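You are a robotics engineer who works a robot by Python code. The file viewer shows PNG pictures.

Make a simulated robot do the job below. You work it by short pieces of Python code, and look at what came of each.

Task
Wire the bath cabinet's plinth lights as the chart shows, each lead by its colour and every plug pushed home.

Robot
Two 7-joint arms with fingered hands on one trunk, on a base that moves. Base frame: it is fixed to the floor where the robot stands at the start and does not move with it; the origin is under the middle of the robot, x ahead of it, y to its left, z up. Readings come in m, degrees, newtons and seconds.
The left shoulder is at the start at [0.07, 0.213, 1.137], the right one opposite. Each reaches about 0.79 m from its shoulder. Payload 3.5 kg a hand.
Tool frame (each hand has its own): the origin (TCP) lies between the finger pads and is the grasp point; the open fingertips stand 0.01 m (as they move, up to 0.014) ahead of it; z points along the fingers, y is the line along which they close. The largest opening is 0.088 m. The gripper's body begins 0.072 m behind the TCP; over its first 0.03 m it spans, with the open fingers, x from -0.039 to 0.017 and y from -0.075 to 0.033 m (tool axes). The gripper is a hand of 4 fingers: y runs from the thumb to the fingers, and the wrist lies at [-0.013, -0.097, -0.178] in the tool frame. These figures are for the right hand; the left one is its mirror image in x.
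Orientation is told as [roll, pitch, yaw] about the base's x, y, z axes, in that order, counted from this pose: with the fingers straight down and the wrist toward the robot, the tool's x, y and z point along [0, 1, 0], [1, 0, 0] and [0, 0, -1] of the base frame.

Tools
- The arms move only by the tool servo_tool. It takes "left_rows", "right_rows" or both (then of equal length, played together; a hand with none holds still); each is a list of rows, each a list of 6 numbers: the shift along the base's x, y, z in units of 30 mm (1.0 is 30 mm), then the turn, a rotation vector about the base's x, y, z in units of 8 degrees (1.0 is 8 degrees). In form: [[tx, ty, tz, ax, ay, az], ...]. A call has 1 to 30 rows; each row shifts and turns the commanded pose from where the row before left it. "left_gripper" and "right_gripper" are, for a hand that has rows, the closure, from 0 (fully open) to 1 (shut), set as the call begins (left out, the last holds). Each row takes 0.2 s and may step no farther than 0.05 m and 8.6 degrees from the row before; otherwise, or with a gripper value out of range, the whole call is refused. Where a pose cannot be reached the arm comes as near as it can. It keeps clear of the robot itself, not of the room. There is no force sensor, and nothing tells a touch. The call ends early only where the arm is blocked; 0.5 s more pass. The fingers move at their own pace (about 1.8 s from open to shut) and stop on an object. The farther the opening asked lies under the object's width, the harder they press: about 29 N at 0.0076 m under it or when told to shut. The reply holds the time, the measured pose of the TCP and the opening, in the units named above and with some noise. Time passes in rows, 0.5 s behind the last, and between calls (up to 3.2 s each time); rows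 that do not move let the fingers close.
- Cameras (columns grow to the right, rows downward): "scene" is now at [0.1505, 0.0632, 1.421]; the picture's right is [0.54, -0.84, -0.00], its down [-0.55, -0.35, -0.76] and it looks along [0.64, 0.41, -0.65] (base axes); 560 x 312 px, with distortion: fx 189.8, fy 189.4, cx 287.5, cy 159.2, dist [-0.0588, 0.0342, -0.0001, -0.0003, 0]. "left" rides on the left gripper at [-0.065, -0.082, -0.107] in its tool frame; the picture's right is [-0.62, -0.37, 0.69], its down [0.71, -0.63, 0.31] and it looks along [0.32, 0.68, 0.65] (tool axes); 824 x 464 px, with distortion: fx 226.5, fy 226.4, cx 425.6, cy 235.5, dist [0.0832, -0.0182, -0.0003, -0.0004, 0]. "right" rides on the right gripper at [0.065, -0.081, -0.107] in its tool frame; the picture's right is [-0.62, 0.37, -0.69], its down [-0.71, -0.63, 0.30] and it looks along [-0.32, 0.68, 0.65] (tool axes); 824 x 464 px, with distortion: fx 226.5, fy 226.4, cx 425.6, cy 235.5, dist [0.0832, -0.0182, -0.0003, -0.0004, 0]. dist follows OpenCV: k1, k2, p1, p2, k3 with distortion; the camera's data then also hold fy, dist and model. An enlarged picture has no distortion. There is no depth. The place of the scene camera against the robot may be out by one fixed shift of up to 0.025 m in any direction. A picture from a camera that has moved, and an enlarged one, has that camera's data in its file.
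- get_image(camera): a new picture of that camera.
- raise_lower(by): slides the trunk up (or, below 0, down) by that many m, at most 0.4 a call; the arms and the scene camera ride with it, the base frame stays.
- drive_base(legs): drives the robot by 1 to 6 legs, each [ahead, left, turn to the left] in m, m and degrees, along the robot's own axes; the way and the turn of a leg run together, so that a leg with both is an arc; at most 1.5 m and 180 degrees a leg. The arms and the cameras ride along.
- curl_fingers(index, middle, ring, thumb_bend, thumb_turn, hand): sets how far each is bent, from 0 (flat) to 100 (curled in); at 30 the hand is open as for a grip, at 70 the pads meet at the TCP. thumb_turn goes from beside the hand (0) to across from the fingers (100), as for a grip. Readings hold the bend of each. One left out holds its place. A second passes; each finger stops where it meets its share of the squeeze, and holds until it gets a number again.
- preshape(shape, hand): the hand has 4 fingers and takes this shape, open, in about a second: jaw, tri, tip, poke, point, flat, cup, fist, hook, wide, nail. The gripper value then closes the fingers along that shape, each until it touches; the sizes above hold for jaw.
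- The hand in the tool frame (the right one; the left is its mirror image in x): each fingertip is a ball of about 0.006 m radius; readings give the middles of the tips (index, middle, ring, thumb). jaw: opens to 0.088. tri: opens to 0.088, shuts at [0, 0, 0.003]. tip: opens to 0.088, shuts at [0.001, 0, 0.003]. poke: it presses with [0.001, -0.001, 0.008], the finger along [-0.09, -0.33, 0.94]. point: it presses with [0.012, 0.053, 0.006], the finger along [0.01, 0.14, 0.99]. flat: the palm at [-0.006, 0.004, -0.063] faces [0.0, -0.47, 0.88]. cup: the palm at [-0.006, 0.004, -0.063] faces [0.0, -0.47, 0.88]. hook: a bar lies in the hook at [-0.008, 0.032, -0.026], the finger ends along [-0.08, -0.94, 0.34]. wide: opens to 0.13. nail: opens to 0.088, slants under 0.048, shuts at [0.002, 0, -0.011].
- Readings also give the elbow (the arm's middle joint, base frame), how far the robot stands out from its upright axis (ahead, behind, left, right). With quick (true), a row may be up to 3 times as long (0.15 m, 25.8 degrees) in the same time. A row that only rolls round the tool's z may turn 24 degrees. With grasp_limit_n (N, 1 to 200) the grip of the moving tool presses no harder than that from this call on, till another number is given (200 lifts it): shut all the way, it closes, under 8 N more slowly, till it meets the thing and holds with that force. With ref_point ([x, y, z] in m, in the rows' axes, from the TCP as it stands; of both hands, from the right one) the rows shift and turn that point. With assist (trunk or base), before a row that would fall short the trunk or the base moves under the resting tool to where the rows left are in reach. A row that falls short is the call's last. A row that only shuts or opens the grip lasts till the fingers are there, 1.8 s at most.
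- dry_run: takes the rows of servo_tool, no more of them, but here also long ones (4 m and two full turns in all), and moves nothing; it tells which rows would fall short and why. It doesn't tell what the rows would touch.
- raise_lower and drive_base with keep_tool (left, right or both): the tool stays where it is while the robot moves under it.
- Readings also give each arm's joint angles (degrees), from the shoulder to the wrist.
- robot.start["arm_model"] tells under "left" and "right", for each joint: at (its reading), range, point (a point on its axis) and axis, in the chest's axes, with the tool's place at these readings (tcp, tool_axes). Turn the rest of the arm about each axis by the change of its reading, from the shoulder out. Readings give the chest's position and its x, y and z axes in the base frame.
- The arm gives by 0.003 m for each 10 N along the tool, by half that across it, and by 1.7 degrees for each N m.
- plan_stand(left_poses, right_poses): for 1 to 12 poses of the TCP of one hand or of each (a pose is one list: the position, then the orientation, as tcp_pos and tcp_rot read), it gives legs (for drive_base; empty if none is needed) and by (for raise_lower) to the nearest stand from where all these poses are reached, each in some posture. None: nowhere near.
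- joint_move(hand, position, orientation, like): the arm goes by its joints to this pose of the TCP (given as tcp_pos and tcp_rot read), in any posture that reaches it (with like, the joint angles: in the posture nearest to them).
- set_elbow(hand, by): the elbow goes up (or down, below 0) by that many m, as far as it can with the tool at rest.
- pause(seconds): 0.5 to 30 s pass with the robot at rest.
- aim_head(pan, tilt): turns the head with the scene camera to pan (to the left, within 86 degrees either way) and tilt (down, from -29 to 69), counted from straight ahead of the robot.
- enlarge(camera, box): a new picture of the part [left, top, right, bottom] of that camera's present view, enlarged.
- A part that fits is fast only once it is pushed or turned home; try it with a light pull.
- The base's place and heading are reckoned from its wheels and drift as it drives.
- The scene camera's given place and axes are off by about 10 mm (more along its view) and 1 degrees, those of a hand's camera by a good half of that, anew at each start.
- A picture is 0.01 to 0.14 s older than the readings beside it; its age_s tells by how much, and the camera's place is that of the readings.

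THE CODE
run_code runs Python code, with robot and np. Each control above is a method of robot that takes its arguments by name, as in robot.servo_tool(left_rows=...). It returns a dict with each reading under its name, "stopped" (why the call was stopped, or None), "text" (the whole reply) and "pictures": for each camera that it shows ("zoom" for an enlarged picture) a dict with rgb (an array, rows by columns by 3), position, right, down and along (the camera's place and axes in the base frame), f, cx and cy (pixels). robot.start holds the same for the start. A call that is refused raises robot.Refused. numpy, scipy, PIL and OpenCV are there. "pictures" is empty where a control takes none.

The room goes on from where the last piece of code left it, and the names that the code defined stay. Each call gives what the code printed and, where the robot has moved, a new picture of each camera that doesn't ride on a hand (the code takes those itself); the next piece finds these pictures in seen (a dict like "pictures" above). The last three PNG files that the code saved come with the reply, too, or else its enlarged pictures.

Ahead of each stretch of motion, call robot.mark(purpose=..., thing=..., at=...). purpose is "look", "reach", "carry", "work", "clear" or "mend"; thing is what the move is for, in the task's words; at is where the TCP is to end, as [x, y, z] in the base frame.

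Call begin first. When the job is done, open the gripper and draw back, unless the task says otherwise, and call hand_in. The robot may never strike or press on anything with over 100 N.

Request:
begin()

```text
The code runs in /workdir/runs/start0.
time: 0.0
left_tcp_pos: [0.4044, 0.3686, 1.1536]
left_tcp_rot: [0.0, 0.1, 0.0]
left_width: 0.0878
left_shape: jaw
left_bend: [30.0, 30.0, 30.0, 30.0, 97.0]
left_fingertips: [[-0.005, 0.0488, 0.0018], [0.0093, 0.0497, 0.0032], [0.0227, 0.0503, 0.0004], [-0.0001, -0.0509, 0.0009]]
left_joint angles: [164.5, -13.0, -64.7, 116.1, -59.7, -25.9, -11.9]
left_elbow: [0.1582, 0.1718, 1.4179]
right_tcp_pos: [0.5585, -0.0539, 1.1463]
right_tcp_rot: [0.0, 0.2, 0.1]
right_width: 0.0878
right_shape: jaw
right_bend: [30.0, 30.0, 30.0, 30.0, 97.0]
right_fingertips: [[0.0047, 0.0489, 0.0028], [-0.0093, 0.0503, 0.0035], [-0.0236, 0.0502, 0.0007], [-0.0006, -0.0499, 0.0005]]
right_joint angles: [151.5, 3.6, 43.5, 86.3, 46.4, -26.9, -6.9]
right_elbow: [0.2303, -0.2092, 1.3856]
trunk travel left (down, up): [-0.7, 0.14]
robot x, y, heading: [0.001, 0.0025, -0.1]
stands out: [0.623, 0.265, 0.424, 0.28]
chest position: [0.0031, 0.0012, 1.1364]
chest axes: [[1.0, 0.0, -0.0026], [0.0, 1.0, -0.0007], [0.0026, 0.0007, 1.0]]
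head pan, tilt: [32.7, 40.5]
at 0 s; pictures: scene
```

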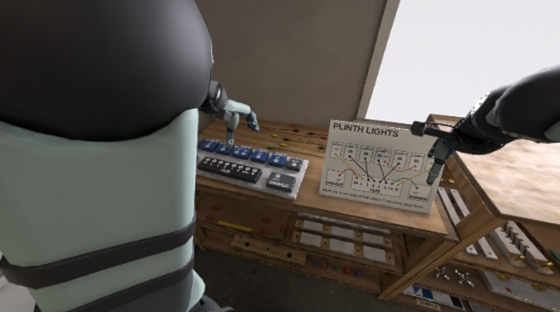

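```python
from PIL import Image
import cv2, os
def save(p,name,scale=1):
    im=Image.fromarray(p['rgb'])
    if scale!=1: im=im.resize((int(im.width*scale),int(im.height*scale)),Image.LANCZOS)
    im.save(name)
print(robot.start.keys())
r=robot.enlarge(camera='scene',box=[310,110,450,220]); z=r['pictures']['zoom']; save(z,'chart.png'); print(z['rgb'].shape, {k:v for k,v in z.items() if k!='rgb'})
L=robot.get_image(camera='left')['pictures']['left']; save(L,'l.png')
R=robot.get_image(camera='right')['pictures']['right']; save(R,'r.png')
print({k:v for k,v in L.items() if k!='rgb'})
print(robot.start['arm_model'])
```

```text
dict_keys(['stopped', 'text', 'time', 'left_tcp_pos', 'left_tcp_rot', 'left_width', 'left_shape', 'left_bend', 'left_fingertips', 'left_joint angles', 'left_elbow', 'right_tcp_pos', 'right_tcp_rot', 'right_width', 'right_shape', 'right_bend', 'right_fingertips', 'right_joint angles', 'right_elbow', 'trunk travel left (down, up)', 'robot x, y, heading', 'stands out', 'chest position', 'chest axes', 'head pan, tilt', 'pictures', 'arm_model'])
(312, 560, 3) {'position': array([0.1505, 0.0632, 1.421 ]), 'right': array([ 5.409e-01, -8.411e-01, -8.000e-04]), 'down': array([-0.5483, -0.3519, -0.7586]), 'along': array([ 0.6378,  0.4108, -0.6515]), 'f': 523.2, 'cx': 18.8, 'cy': 139.3, 'age_s': 0.115}
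{'position': array([0.3234, 0.3039, 1.2627]), 'right': array([-0.3697, -0.6193, -0.6926]), 'down': array([-0.6292,  0.7154, -0.3038]), 'along': array([ 0.6836,  0.3235, -0.6542]), 'f': 226.5, 'cx': 425.6, 'cy': 235.5, 'fy': 226.4, 'dist': array([ 0.0832, -0.0182, -0.0003, -0.0004,  0.    ]), 'model': 'radial', 'age_s': 0.103}
{'left': {'at': [164.46, -12.98, -64.72, 116.08, -59.71, -25.86, -11.94], 'range': [[-66.0, 170.0], [-23.0, 147.0], [-147.0, 147.0], [2.0, 144.0], [-84.0, 84.0], [-115.0, 115.0], [-172.0, 172.0]], 'point': [[0.0671, 0.1446, 0.0004], [0.0671, 0.2121, 0.0005], [0.09, 0.1922, 0.0836], [0.1569, 0.1711, 0.2801], [0.237, 0.3738, 0.2305], [0.3009, 0.3803, 0.1974], [0.3342, 0.3803, 0.1536]], 'axis': [[0.0, -1.0, -0.0007], [-0.9641, -0.0002, 0.2655], [-0.2587, 0.2252, -0.9393], [-0.8463, 0.4158, 0.3328], [0.4371, 0.1851, 0.8802], [0.164, -0.9786, 0.1243], [-0.6051, -0.0003, 0.7961]], 'slides': [False, False, False, False, False, False, False], 'tcp': [0.3985, 0.3678, 0.02], 'tool_axes': [[0.0007, 1.0, 0.0009], [1.0, -0.0007, 0.0042], [0.0042, 0.0009, -1.0]]}, 'right': {'at': [151.49, 3.59, 43.51, 86.29, 46.4, -26.94, -6.88], 'range': [[-66.0, 170.0], [-23.0, 147.0], [-147.0, 147.0], [2.0, 144.0], [-84.0, 84.0], [-115.0, 115.0], [-172.0, 172.0]], 'point': [[0.0671, -0.1462, 0.0002], [0.0671, -0.2137, 0.0002], [0.109, -0.2193, 0.0779], [0.226, -0.2124, 0.2505], [0.3909, -0.0645, 0.2213], [0.4558, -0.0683, 0.1897], [0.4891, -0.0683, 0.1459]], 'axis': [[0.0, -1.0, -0.0007], [0.88, 0.0003, -0.475], [0.4741, -0.0632, 0.8782], [-0.5843, 0.7236, 0.3675], [-0.4304, 0.1075, -0.8962], [-0.0952, -0.9927, -0.0734], [0.6051, 0.0008, -0.7961]], 'slides': [False, False, False, False, False, False, False], 'tcp': [0.5534, -0.0556, 0.0123], 'tool_axes': [[-0.0001, 1.0, 0.0009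], [1.0, 0.0001, 0.0041], [0.0041, 0.0009, -1.0]]}}
at 0 s; pictures: chart.png, l.png, r.png
```

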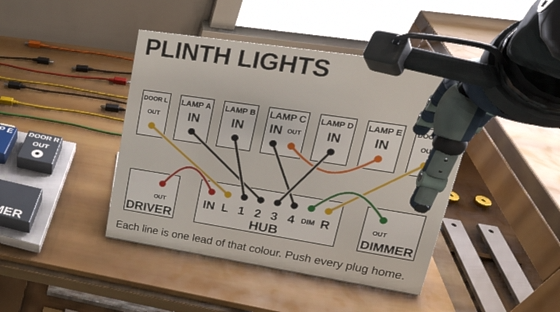

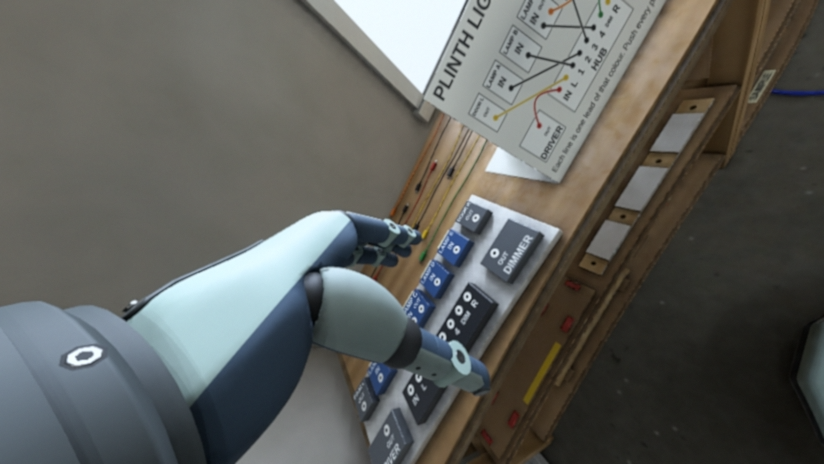

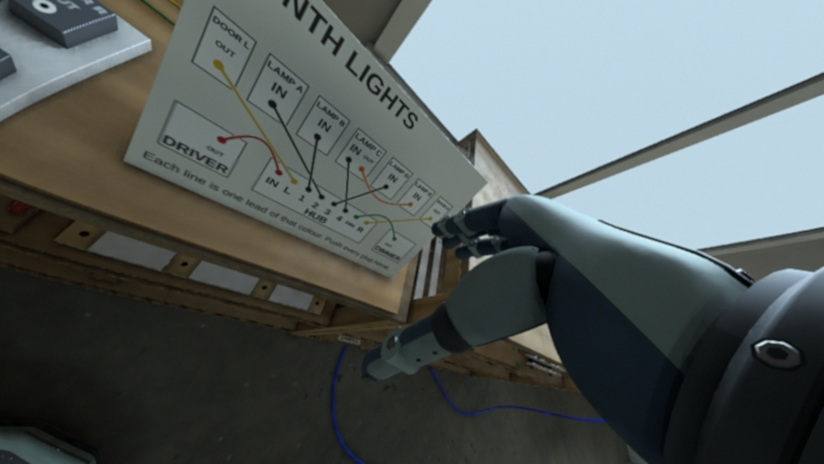

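```python
z=robot.enlarge(camera='scene',box=[325,140,425,200])['pictures']['zoom']; save(z,'chart.png',2)
z=robot.enlarge(camera='right',box=[140,0,470,280])['pictures']['zoom']; save(z,'chart2.png',1.5)
z=robot.enlarge(camera='scene',box=[190,115,330,205])['pictures']['zoom']; save(z,'board.png',2)
```

```text
at 0 s; pictures: chart.png, chart2.png, board.png
```

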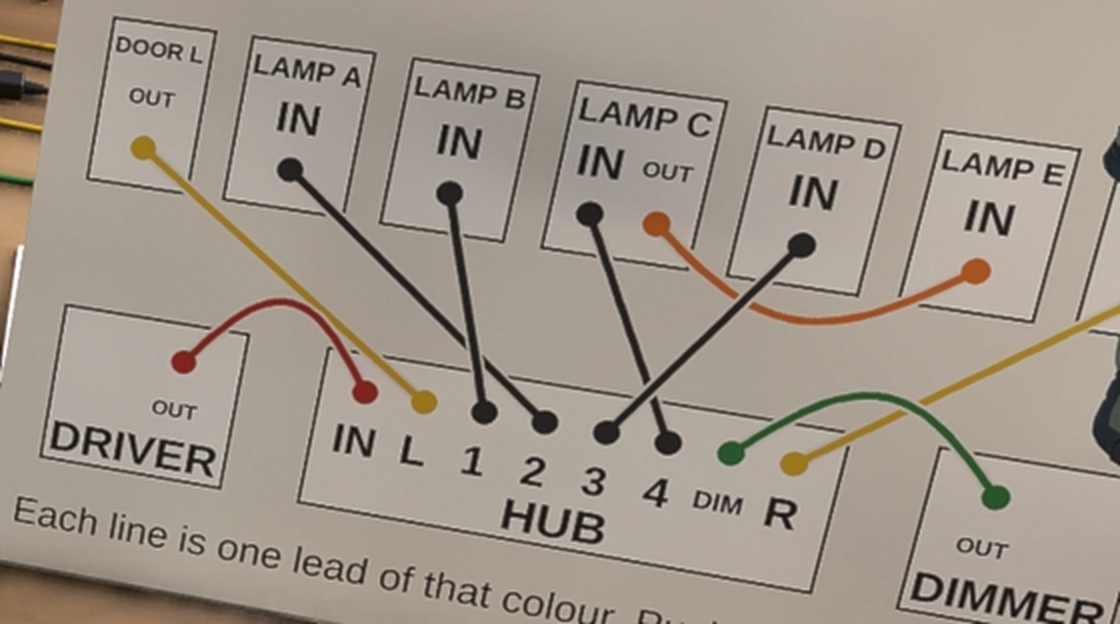

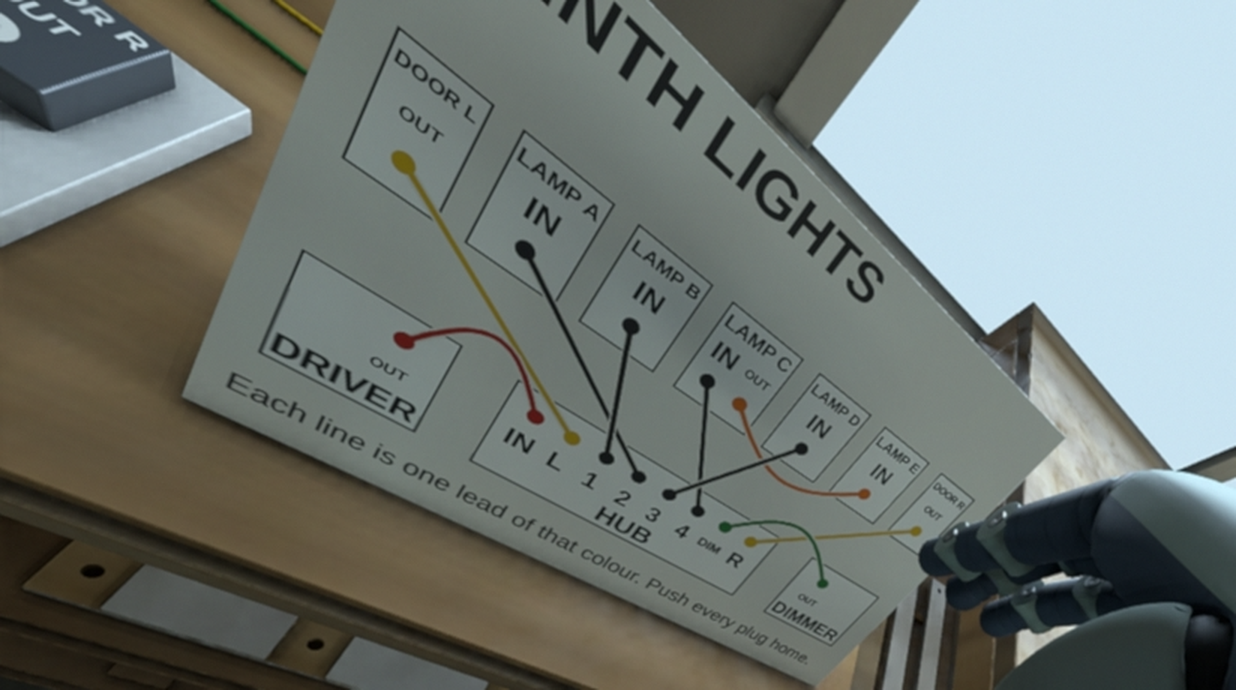

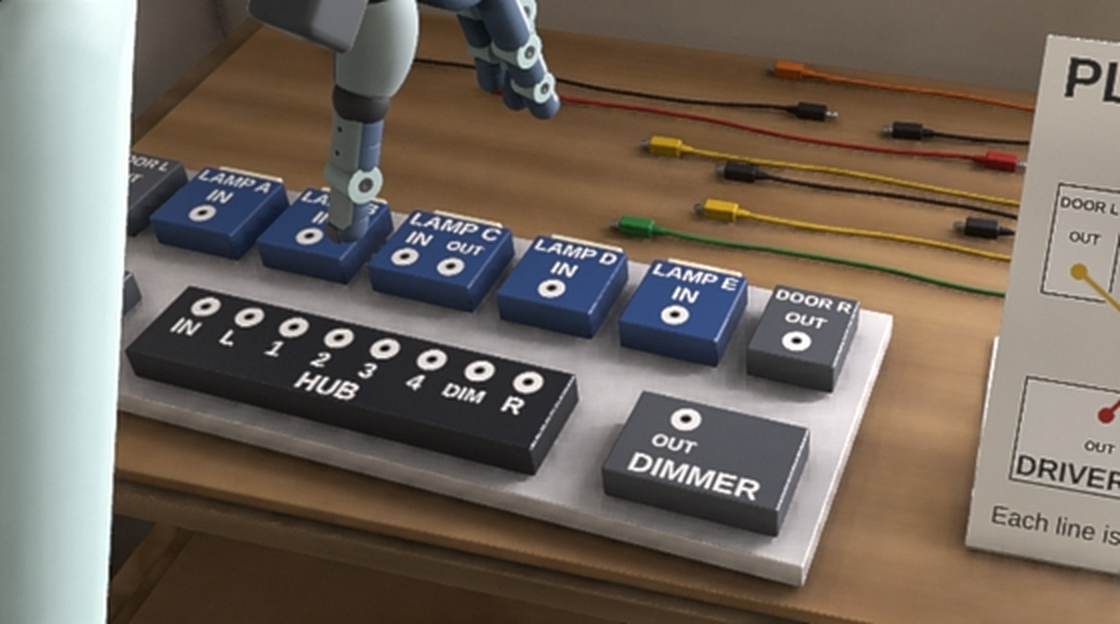

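```python
ZS=z
ZL=robot.enlarge(camera='left',box=[340,170,580,464])['pictures']['zoom']; save(ZL,'zl.png',2)
ZL2=robot.enlarge(camera='left',box=[370,90,520,280])['pictures']['zoom']; save(ZL2,'zl2.png',2)
print(ZL['rgb'].shape, ZL2['rgb'].shape)
ZS2=robot.enlarge(camera='scene',box=[255,118,345,168])['pictures']['zoom']; save(ZS2,'zs2.png',2)
```

```text
(460, 824, 3) (460, 824, 3)
at 0 s; pictures: zl.png, zl2.png, zs2.png
```

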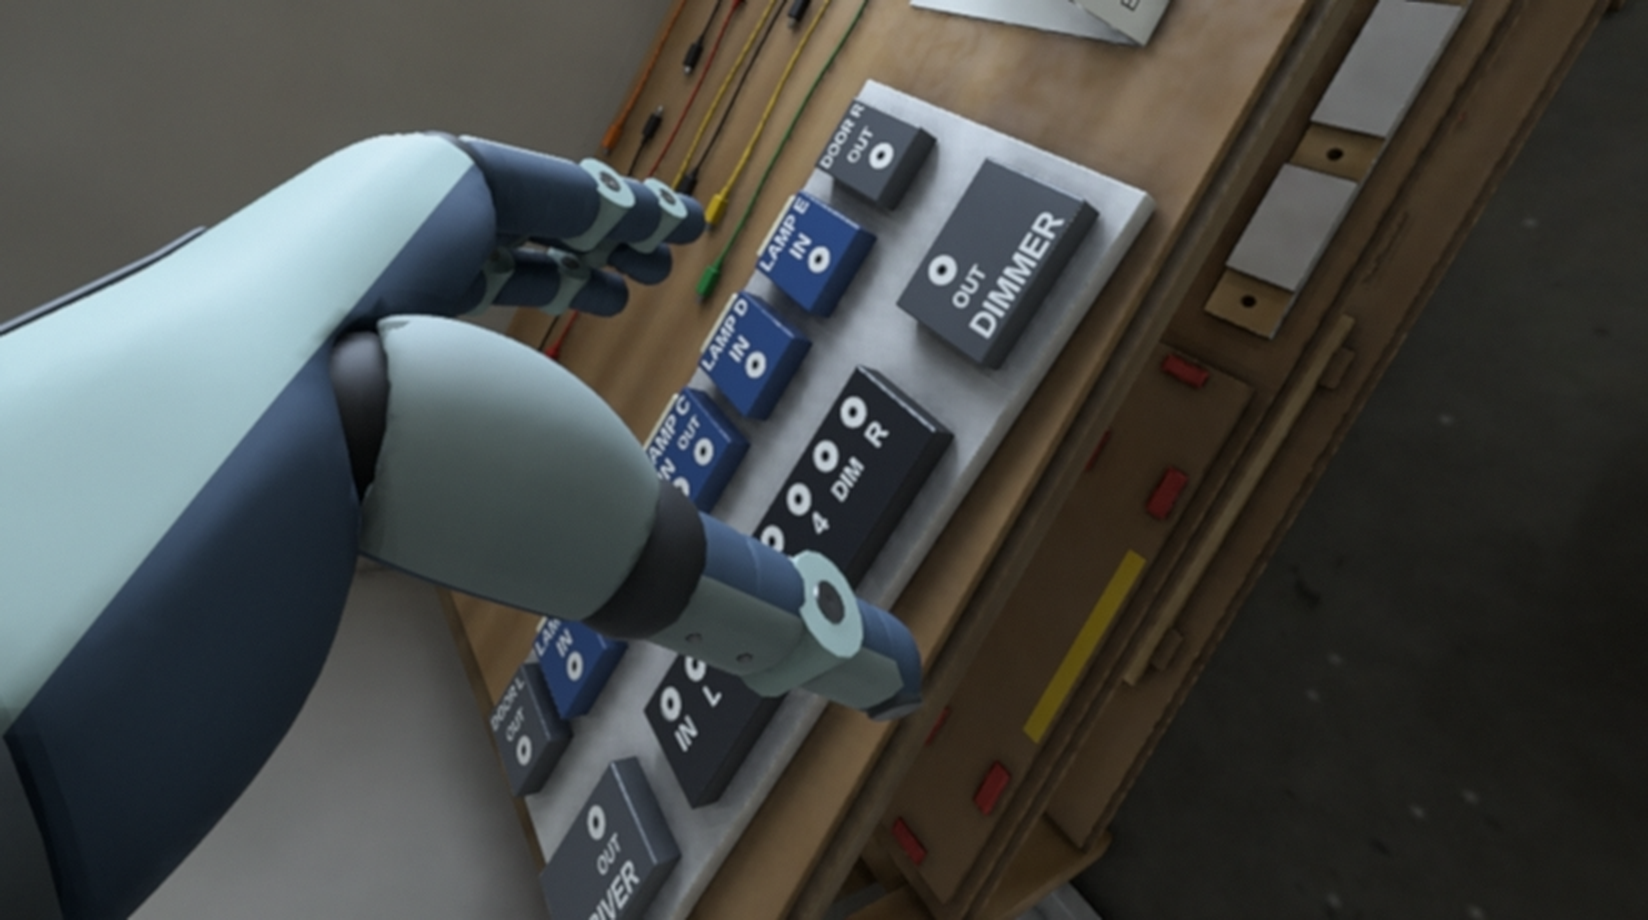

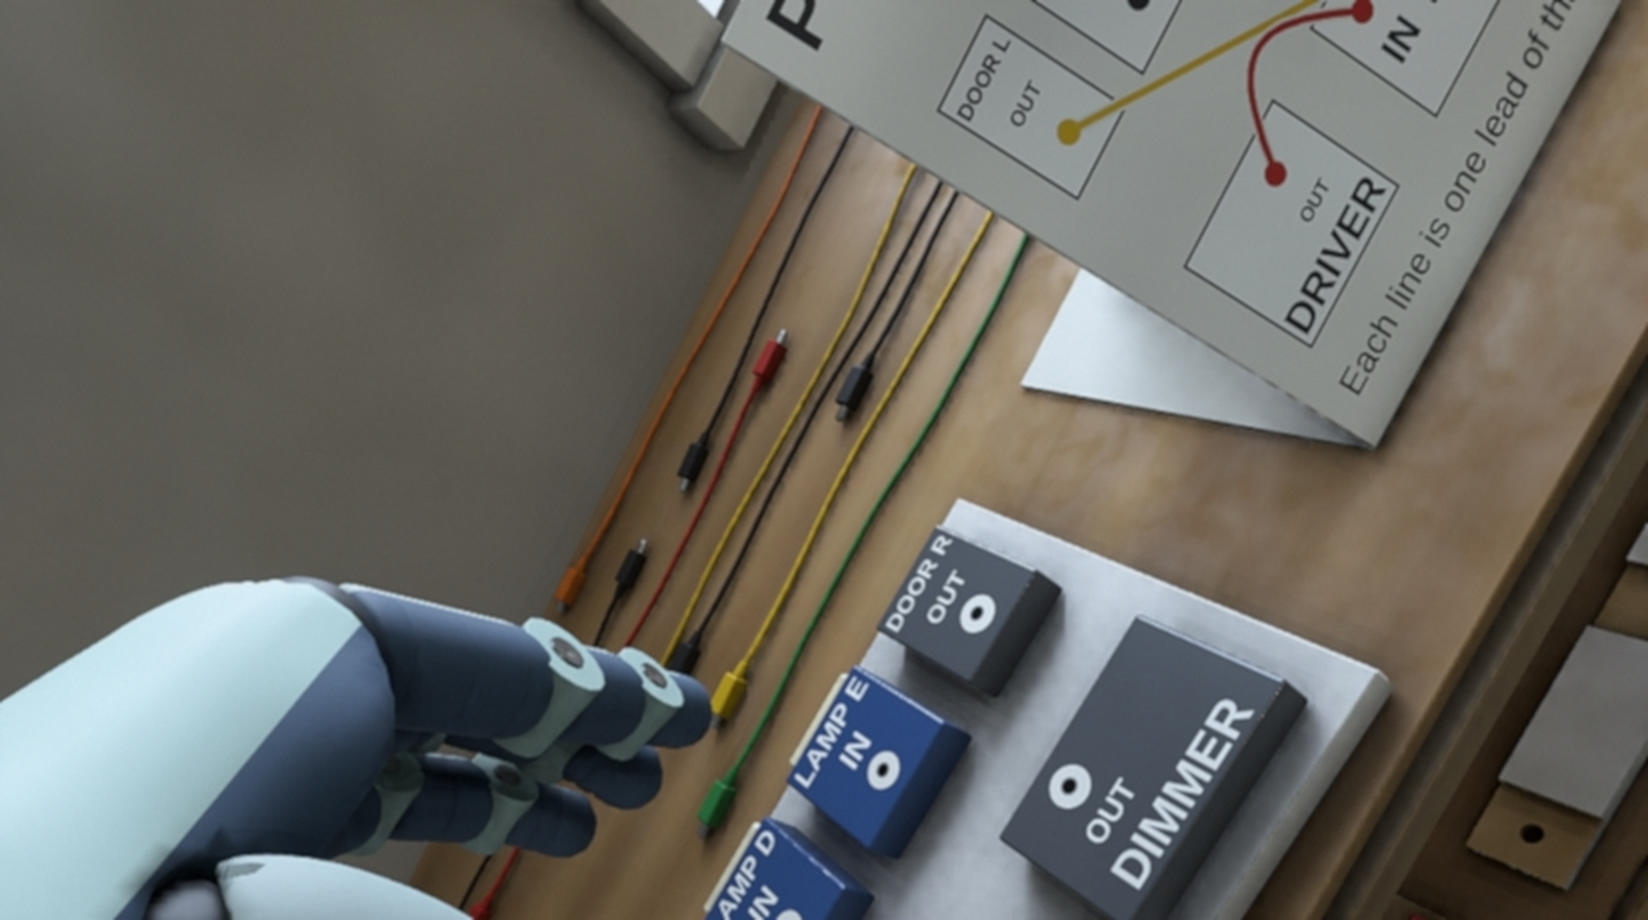

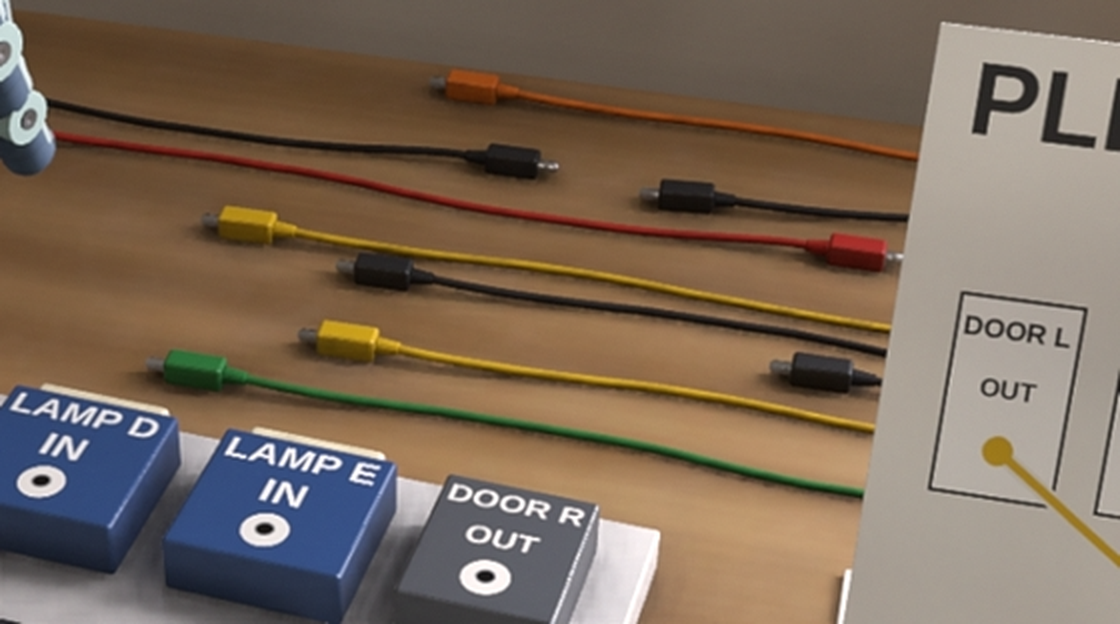

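```python
np.set_printoptions(precision=4,suppress=True,linewidth=150)
def Rc(p): return np.array([p['right'],p['down'],p['along']]).T
def ray(p,uv,s=1):
    u=(uv[0]+0.5)/s-0.5; v=(uv[1]+0.5)/s-0.5
    if 'dist' in p and p['dist'] is not None:
        K=np.array([[p['f'],0,p['cx']],[0,p.get('fy',p['f']),p['cy']],[0,0,1]])
        x,y=cv2.undistortPointsIter(np.array([[[u,v]]],float),K,np.array(p['dist'],float),None,None,(cv2.TERM_CRITERIA_COUNT|cv2.TERM_CRITERIA_EPS,100,1e-9))[0,0]
    else: x=(u-p['cx'])/p['f']; y=(v-p['cy'])/p['f']
    d=Rc(p)@np.array([x,y,1]); return np.array(p['position']),d/np.linalg.norm(d)
def tri(rays):
    A=np.zeros((3,3));b=np.zeros(3)
    for o,d in rays:
        M=np.eye(3)-np.outer(d,d);A+=M;b+=M@o
    X=np.linalg.solve(A,b)
    return X,[float(np.linalg.norm(np.cross(X-o,d))) for o,d in rays]
def onz(p,uv,z,s=1):
    o,d=ray(p,uv,s); return o+d*(z-o[2])/d[2]
def proj(p,X,s=1):
    X=np.atleast_2d(X); c=(X-p['position'])@Rc(p)
    x=c[:,0]/c[:,2];y=c[:,1]/c[:,2]
    if 'dist' in p and p['dist'] is not None:
        k1,k2,p1,p2,k3=p['dist']; r2=x*x+y*y; f=1+k1*r2+k2*r2**2+k3*r2**3
        x,y=x*f+2*p1*x*y+p2*(r2+2*x*x), y*f+p1*(r2+2*y*y)+2*p2*x*y
    uv=np.c_[p['f']*x+p['cx'],p.get('fy',p['f'])*y+p['cy']]
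    return (uv+0.5)*s-0.5
pairs={'doorR':((796,341),(881,156)),'E':((675,315),(819,259)),'D':((551,288),(756,364)),'Cout':((451,266),(703,451)),'A':((202,213),(574,666)),
'dimmer':((685,419),(942,269)),'R':((527,382),(853,412)),'DIM':((479,371),(825,455)),'4':((431,359),(798,498)),'IN':((205,306),(670,703)),
'green':((637,226),(709,280)),'yel':((722,210),(716,209)),'boardFR':((803,568),(1147,193)),'boardBR':((891,316),(870,80))}
for k,(a,b) in pairs.items(): print(k,tri([ray(ZS,a,2),ray(ZL,b,2)]))
```

```text
doorR (array([0.665 , 0.3693, 0.8675]), [0.010442474348464873, 0.010442474348464901])
E (array([0.639 , 0.4461, 0.8727]), [0.011365815798196004, 0.0113658157981962])
D (array([0.5966, 0.5127, 0.8974]), [0.01183231889979994, 0.011832318899799838])
Cout (array([0.5477, 0.5449, 0.9387]), [0.011696316167245637, 0.011696316167245771])
A (array([0.4482, 0.5954, 1.0251]), [0.003147089377109404, 0.003147089377109558])
dimmer (array([0.5583, 0.3816, 0.885 ]), [0.01062393268591031, 0.010623932685910581])
R (array([0.518 , 0.4644, 0.9073]), [0.011083086242246663, 0.011083086242246517])
DIM (array([0.5048, 0.4872, 0.9164]), [0.010758465284836484, 0.010758465284836479])
4 (array([0.4883, 0.5047, 0.9317]), [0.010255672310757913, 0.010255672310757843])
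IN (array([0.4248, 0.5846, 0.9842]), [0.004919770948148499, 0.004919770948148473])
green (array([0.7487, 0.5609, 0.8258]), [0.011978675138732913, 0.011978675138732579])
yel (array([0.8231, 0.5315, 0.8054]), [0.011302428810515412, 0.011302428810515472])
boardFR (array([0.5208, 0.2789, 0.8607]), [0.010178281457116148, 0.010178281457116162])
boardBR (array([0.7477, 0.3421, 0.8401]), [0.009930502449162657, 0.009930502449162333])
at 0 s; pictures: none, as the robot has not moved
```

```python
ZR=robot.enlarge(camera='right',box=[0,0,330,186])['pictures']['zoom']; save(ZR,'zr.png',2)
ZS3=robot.enlarge(camera='scene',box=[260,110,440,215])['pictures']['zoom']; save(ZS3,'zs3.png',3)
ZL3=robot.enlarge(camera='left',box=[400,0,680,260])['pictures']['zoom']; save(ZL3,'zl3.png',2)
```

```text
at 0 s; pictures: zr.png, zs3.png, zl3.png
```

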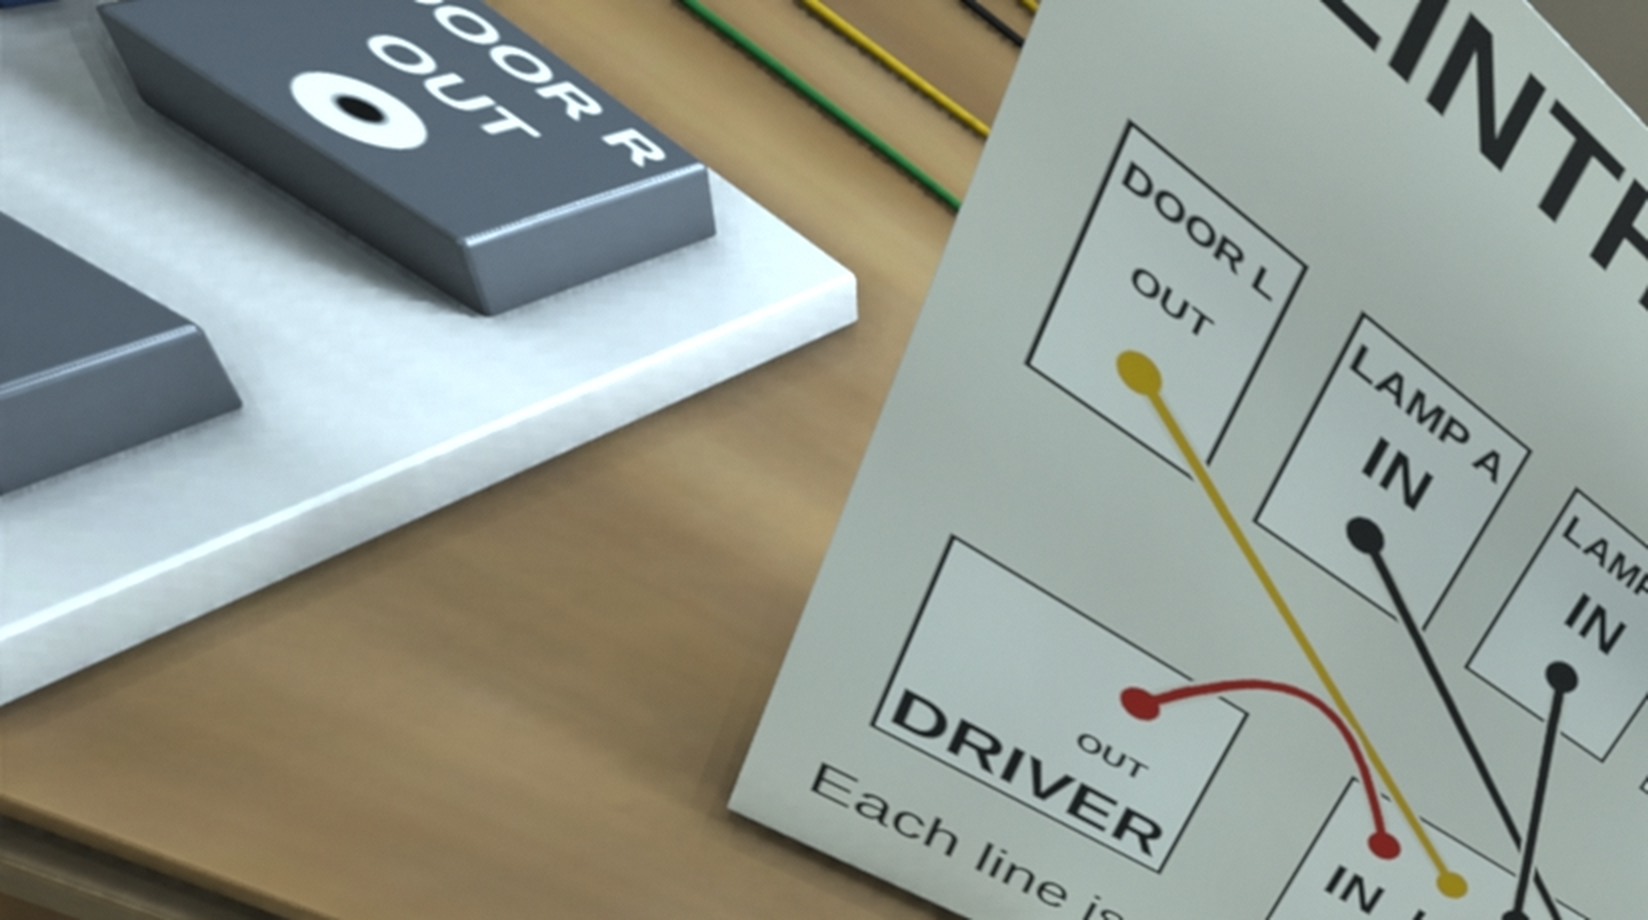

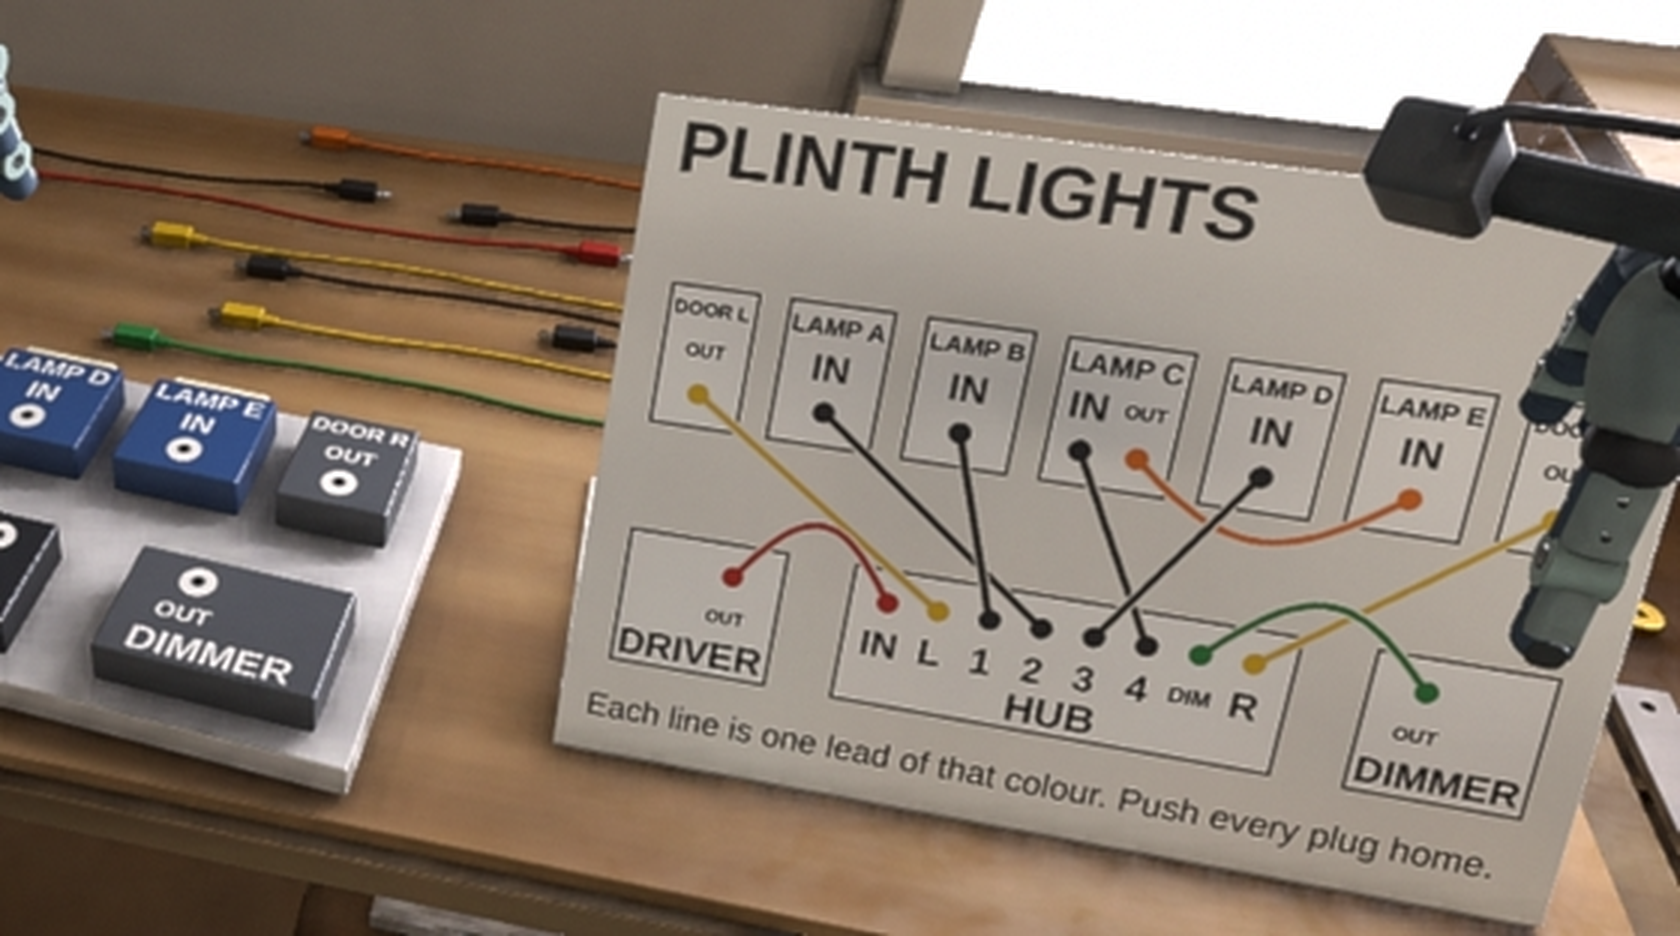

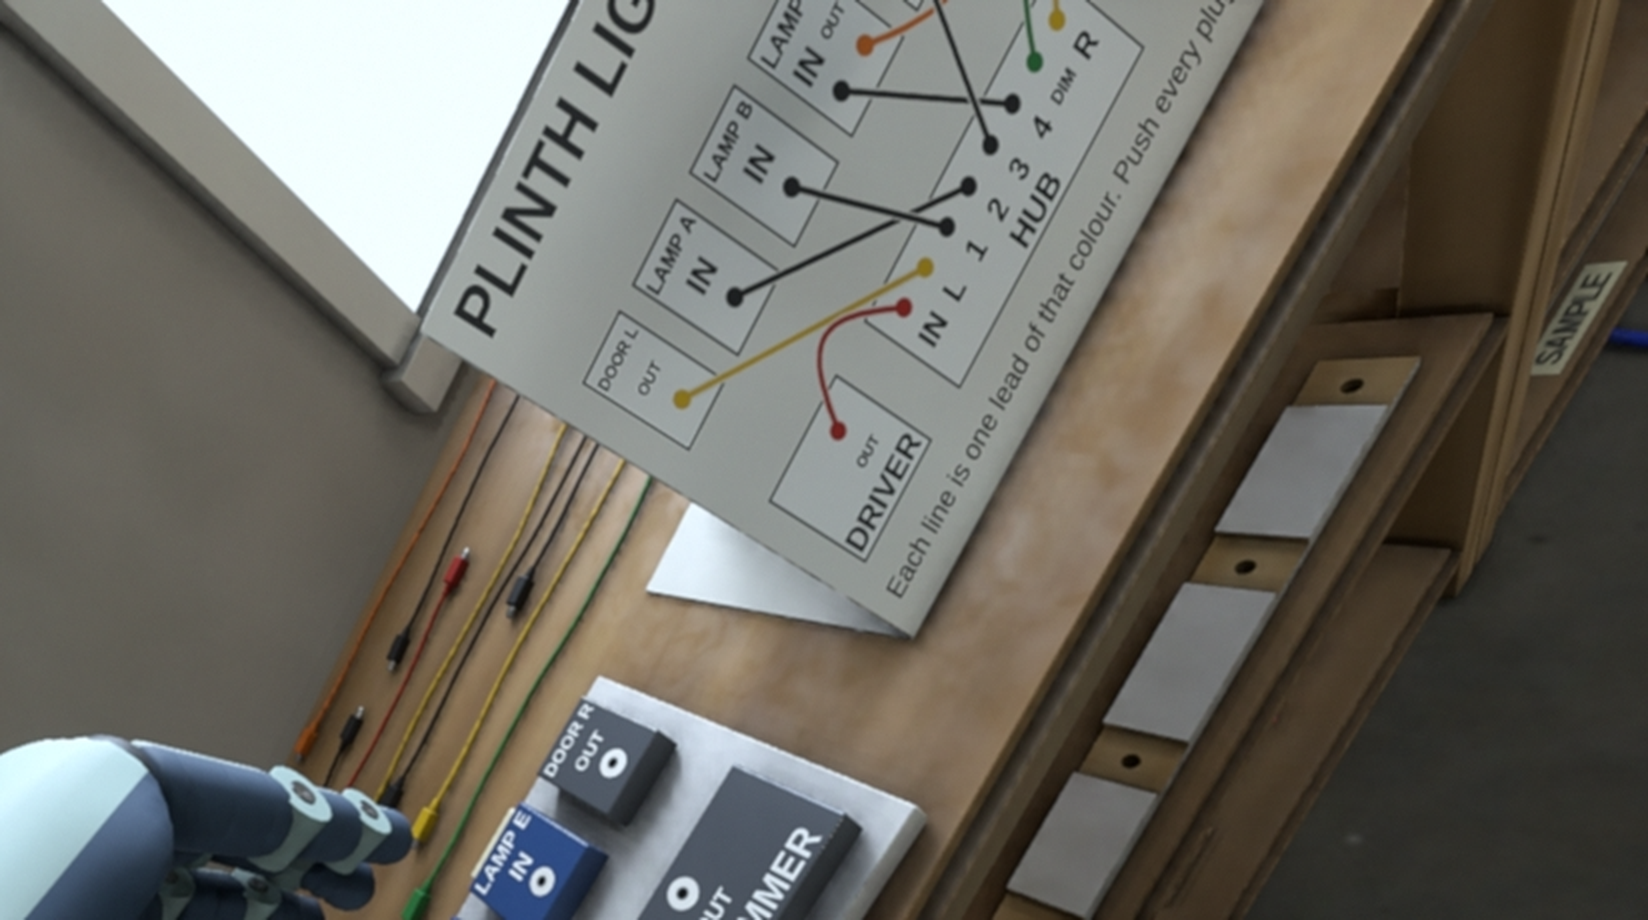

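```python
from scipy.spatial.transform import Rotation as Rot
from scipy.optimize import least_squares
obs=[] # (cam, pic, scale, name, uv)
def add(cam,pic,s,d):
    for k,v in d.items(): obs.append((cam,pic,s,k,v))
add('S',ZS3,3,dict(cDL=(698,393),cA=(823,412),cB=(960,432),cC=(1080,450),cCo=(1136,459),cDr=(733,577),cIN=(887,602),cL=(938,610),c1=(989,620),c2=(1041,628),c3=(1094,637),c4=(1146,646),cDIM=(1199,655),cR=(1253,664),doorR=(338,482),cBL=(555,741),cTL=(659,94),boardBR=(460,452),bk1=(357,190),bk2=(480,214),red=(600,252),bk4=(573,338),org=(329,136)))
add('L',ZL3,2,dict(cDL=(682,399),cA=(735,297),cB=(792,187),cC=(841,91),cCo=(865,45),cDr=(838,431),cIN=(904,307),cL=(925,267),c1=(947,226),c2=(968,186),c3=(990,145),c4=(1012,103),cDIM=(1034,62),cR=(1057,20),doorR=(613,762),cBL=(913,637),cTL=(421,332),bk1=(352,727),bk2=(400,648),red=(456,571),bk4=(519,593),org=(306,741)))
add('R',ZR,2,dict(cDL=(1138,372),cA=(1364,535),cB=(1561,677),cDr=(1140,703),cIN=(1384,845),cL=(1451,885),doorR=(359,109),cBL=(728,806),boardBR=(855,275)))
add('S',ZS,2,{k:v[0] for k,v in pairs.items() if k not in('doorR','boardBR')})
add('L',ZL,2,{k:v[1] for k,v in pairs.items() if k not in('doorR',)})
names=sorted({o[3] for o in obs})
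X0=np.array([tri([ray(o[1],o[4],o[2]) for o in obs if o[3]==n])[0] for n in names])
socks=['doorR','E','D','Cout','A','dimmer','R','DIM','4','IN']
def res(v):
    c={k:v[6*i:6*i+6] for i,k in enumerate('SLR')}; X=dict(zip(names,v[18:].reshape(-1,3))); r=[]
    for cam,pic,s,n,uv in obs:
        o,d=ray(pic,uv,s); o=o+c[cam][:3]; d=Rot.from_rotvec(c[cam][3:]).apply(d)
        w=X[n]-o; r+=list(np.cross(w/np.linalg.norm(w),d)/(0.001 if n[0]=='c' or n in socks else .003))
    r+=list(c['S'][:3]/0.015)+list(c['S'][3:]/0.012)
    for k in 'LR': r+=list(c[k][:3]/0.004)+list(c[k][3:]/0.007)
    for g in (['E','D','Cout','A'],['R','DIM','4','IN'],['bk1','bk2','red','bk4','org','green','yel']):
        zz=np.array([X[n][2] for n in g]); r+=list((zz-zz.mean())/0.001)
    return np.array(r)
s=least_squares(res,np.r_[np.zeros(18),X0.ravel()])
print(s.cost,s.x[:18].reshape(3,6))
for n,x in zip(names,s.x[18:].reshape(-1,3)): print(n,x)
```

```text
6.705530809673016 [[-0.0231 -0.0092  0.0098 -0.0063  0.0036  0.0078]
 [ 0.0028 -0.0009  0.001   0.0003 -0.0031 -0.0053]
 [-0.0012  0.0016 -0.0017 -0.0003  0.0017  0.0039]]
4 [0.5222 0.5574 0.858 ]
A [0.5443 0.8085 0.8581]
Cout [0.599  0.6129 0.8581]
D [0.619  0.5381 0.8582]
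DIM [0.5312 0.5246 0.8579]
E [0.6433 0.4516 0.8581]
IN [0.4764 0.7213 0.858 ]
R [0.5397 0.4918 0.8581]
bk1 [0.9559 0.5321 0.8243]
bk2 [0.974  0.4484 0.8243]
bk4 [0.887  0.3391 0.8243]
boardBR [0.7479 0.3411 0.8333]
boardFR [0.5285 0.2799 0.8326]
c1 [0.7074 0.0626 0.9004]
c2 [0.7152 0.0424 0.9   ]
c3 [0.7227 0.0219 0.8998]
c4 [0.7292 0.0019 0.9005]
cA [0.7171 0.156  0.9687]
cB [0.7363 0.1022 0.9687]
cBL [0.606  0.2137 0.8185]
cC [0.7531 0.0561 0.9687]
cCo [0.7596 0.0349 0.9693]
cDIM [ 0.7364 -0.0182  0.9004]
cDL [0.6991 0.2069 0.9687]
cDr [0.6716 0.1665 0.899 ]
cIN [0.6938 0.1031 0.8997]
cL [0.7008 0.0828 0.8999]
cR [ 0.7432 -0.0383  0.9007]
cTL [0.7485 0.2643 1.0765]
dimmer [0.5677 0.389  0.8594]
doorR [0.665  0.3694 0.8597]
green [0.7421 0.5597 0.8243]
org [1.0044 0.585  0.8243]
red [0.978  0.3635 0.8243]
yel [0.7949 0.5178 0.8243]
at 0 s; pictures: none, as the robot has not moved
```

```python
BA=s.x[:18].reshape(3,6); P0=dict(zip(names,s.x[18:].reshape(-1,3)))
ZF=robot.enlarge(camera='scene',box=[150,150,470,312])['pictures']['zoom']; save(ZF,'zf.png',2.5)
ZF2=robot.enlarge(camera='left',box=[400,200,824,464])['pictures']['zoom']; save(ZF2,'zf2.png',1.5)
ZF3=robot.enlarge(camera='right',box=[0,150,500,464])['pictures']['zoom']; save(ZF3,'zf3.png',1.5)
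AM=robot.start['arm_model']
def fk(hand,q,full=False):
    m=AM[hand]; R=np.eye(3); t=np.zeros(3); pts=[];axs=[]
    for i in range(7):
        p=np.array(m['point'][i]); a=np.array(m['axis'][i]); a=a/np.linalg.norm(a)
        pts.append(R@p+t); axs.append(R@a)
        Ri=Rot.from_rotvec(a*np.radians(q[i]-m['at'][i])).as_matrix()
        t=t+R@(p-Ri@p); R=R@Ri
    T=Rot.from_matrix(np.array(m['tool_axes']).T).as_matrix()
    out=(R@np.array(m['tcp'])+t, R@T)
    return out+(np.array(pts),np.array(axs)) if full else out
for h in ('left','right'):
    for q in ([0]*7,[0,0,0,90,0,0,0],[90,0,0,2,0,0,0]):
        o=fk(h,q,True); print(h,q,o[0],'\n',o[1],'\n',o[2] if q[3]==0 else '',o[3] if q[3]==0 else '')
```

```text
left [0, 0, 0, 0, 0, 0, 0] [ 0.0394  0.2001 -0.789 ] 
 [[ 0.0001  0.8002 -0.5998]
 [ 1.      0.0003  0.0007]
 [ 0.0007 -0.5998 -0.8002]] 
 [[ 0.0671  0.1446  0.0004]
 [ 0.0671  0.2121  0.0004]
 [ 0.0673  0.2122 -0.0881]
 [ 0.039   0.2124 -0.2948]
 [ 0.0684  0.2125 -0.5164]
 [ 0.0686  0.2125 -0.5886]
 [ 0.0687  0.2126 -0.6436]] [[ 0.     -1.     -0.0007]
 [ 1.     -0.      0.0025]
 [-0.0025 -0.0008  1.    ]
 [ 0.0001  1.      0.0007]
 [ 1.     -0.0001  0.0025]
 [-0.0002 -1.     -0.0007]
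 [-0.0025 -0.0007  1.    ]]
left [0, 0, 0, 90, 0, 0, 0] [-0.4552  0.1998 -0.2952] 
 [[ 0.0001 -0.5998 -0.8002]
 [ 1.      0.0006 -0.0004]
 [ 0.0007 -0.8002  0.5998]] 
  
left [90, 0, 0, 2, 0, 0, 0] [ 0.8562  0.1996 -0.0445] 
 [[-0.      0.6274  0.7787]
 [ 1.     -0.0006  0.0005]
 [ 0.0008  0.7787 -0.6274]] 
  
right [0, 0, 0, 0, 0, 0, 0] [ 0.0395 -0.2005 -0.7892] 
 [[-0.      0.8001 -0.5998]
 [ 1.      0.0005  0.0006]
 [ 0.0008 -0.5998 -0.8001]] 
 [[ 0.0671 -0.1462  0.0002]
 [ 0.0671 -0.2137  0.0001]
 [ 0.0674 -0.2136 -0.0883]
 [ 0.039  -0.2134 -0.295 ]
 [ 0.0684 -0.2133 -0.5165]
 [ 0.0687 -0.2132 -0.5888]
 [ 0.0688 -0.2132 -0.6438]] [[ 0.     -1.     -0.0007]
 [-1.     -0.     -0.0026]
 [ 0.0026  0.0007 -1.    ]
 [-0.      1.      0.0007]
 [-1.     -0.0001 -0.0026]
 [ 0.0001 -1.     -0.0008]
 [ 0.0025  0.0008 -1.    ]]
right [0, 0, 0, 90, 0, 0, 0] [-0.4552 -0.2009 -0.2956] 
 [[ 0.     -0.5998 -0.8001]
 [ 1.      0.0006 -0.0004]
 [ 0.0007 -0.8001  0.5998]] 
  
right [90, 0, 0, 2, 0, 0, 0] [ 0.8561 -0.201  -0.0447] 
 [[-0.0001  0.6274  0.7787]
 [ 1.     -0.0005  0.0005]
 [ 0.0007  0.7787 -0.6274]]
at 0 s; pictures: zf.png, zf2.png, zf3.png
```

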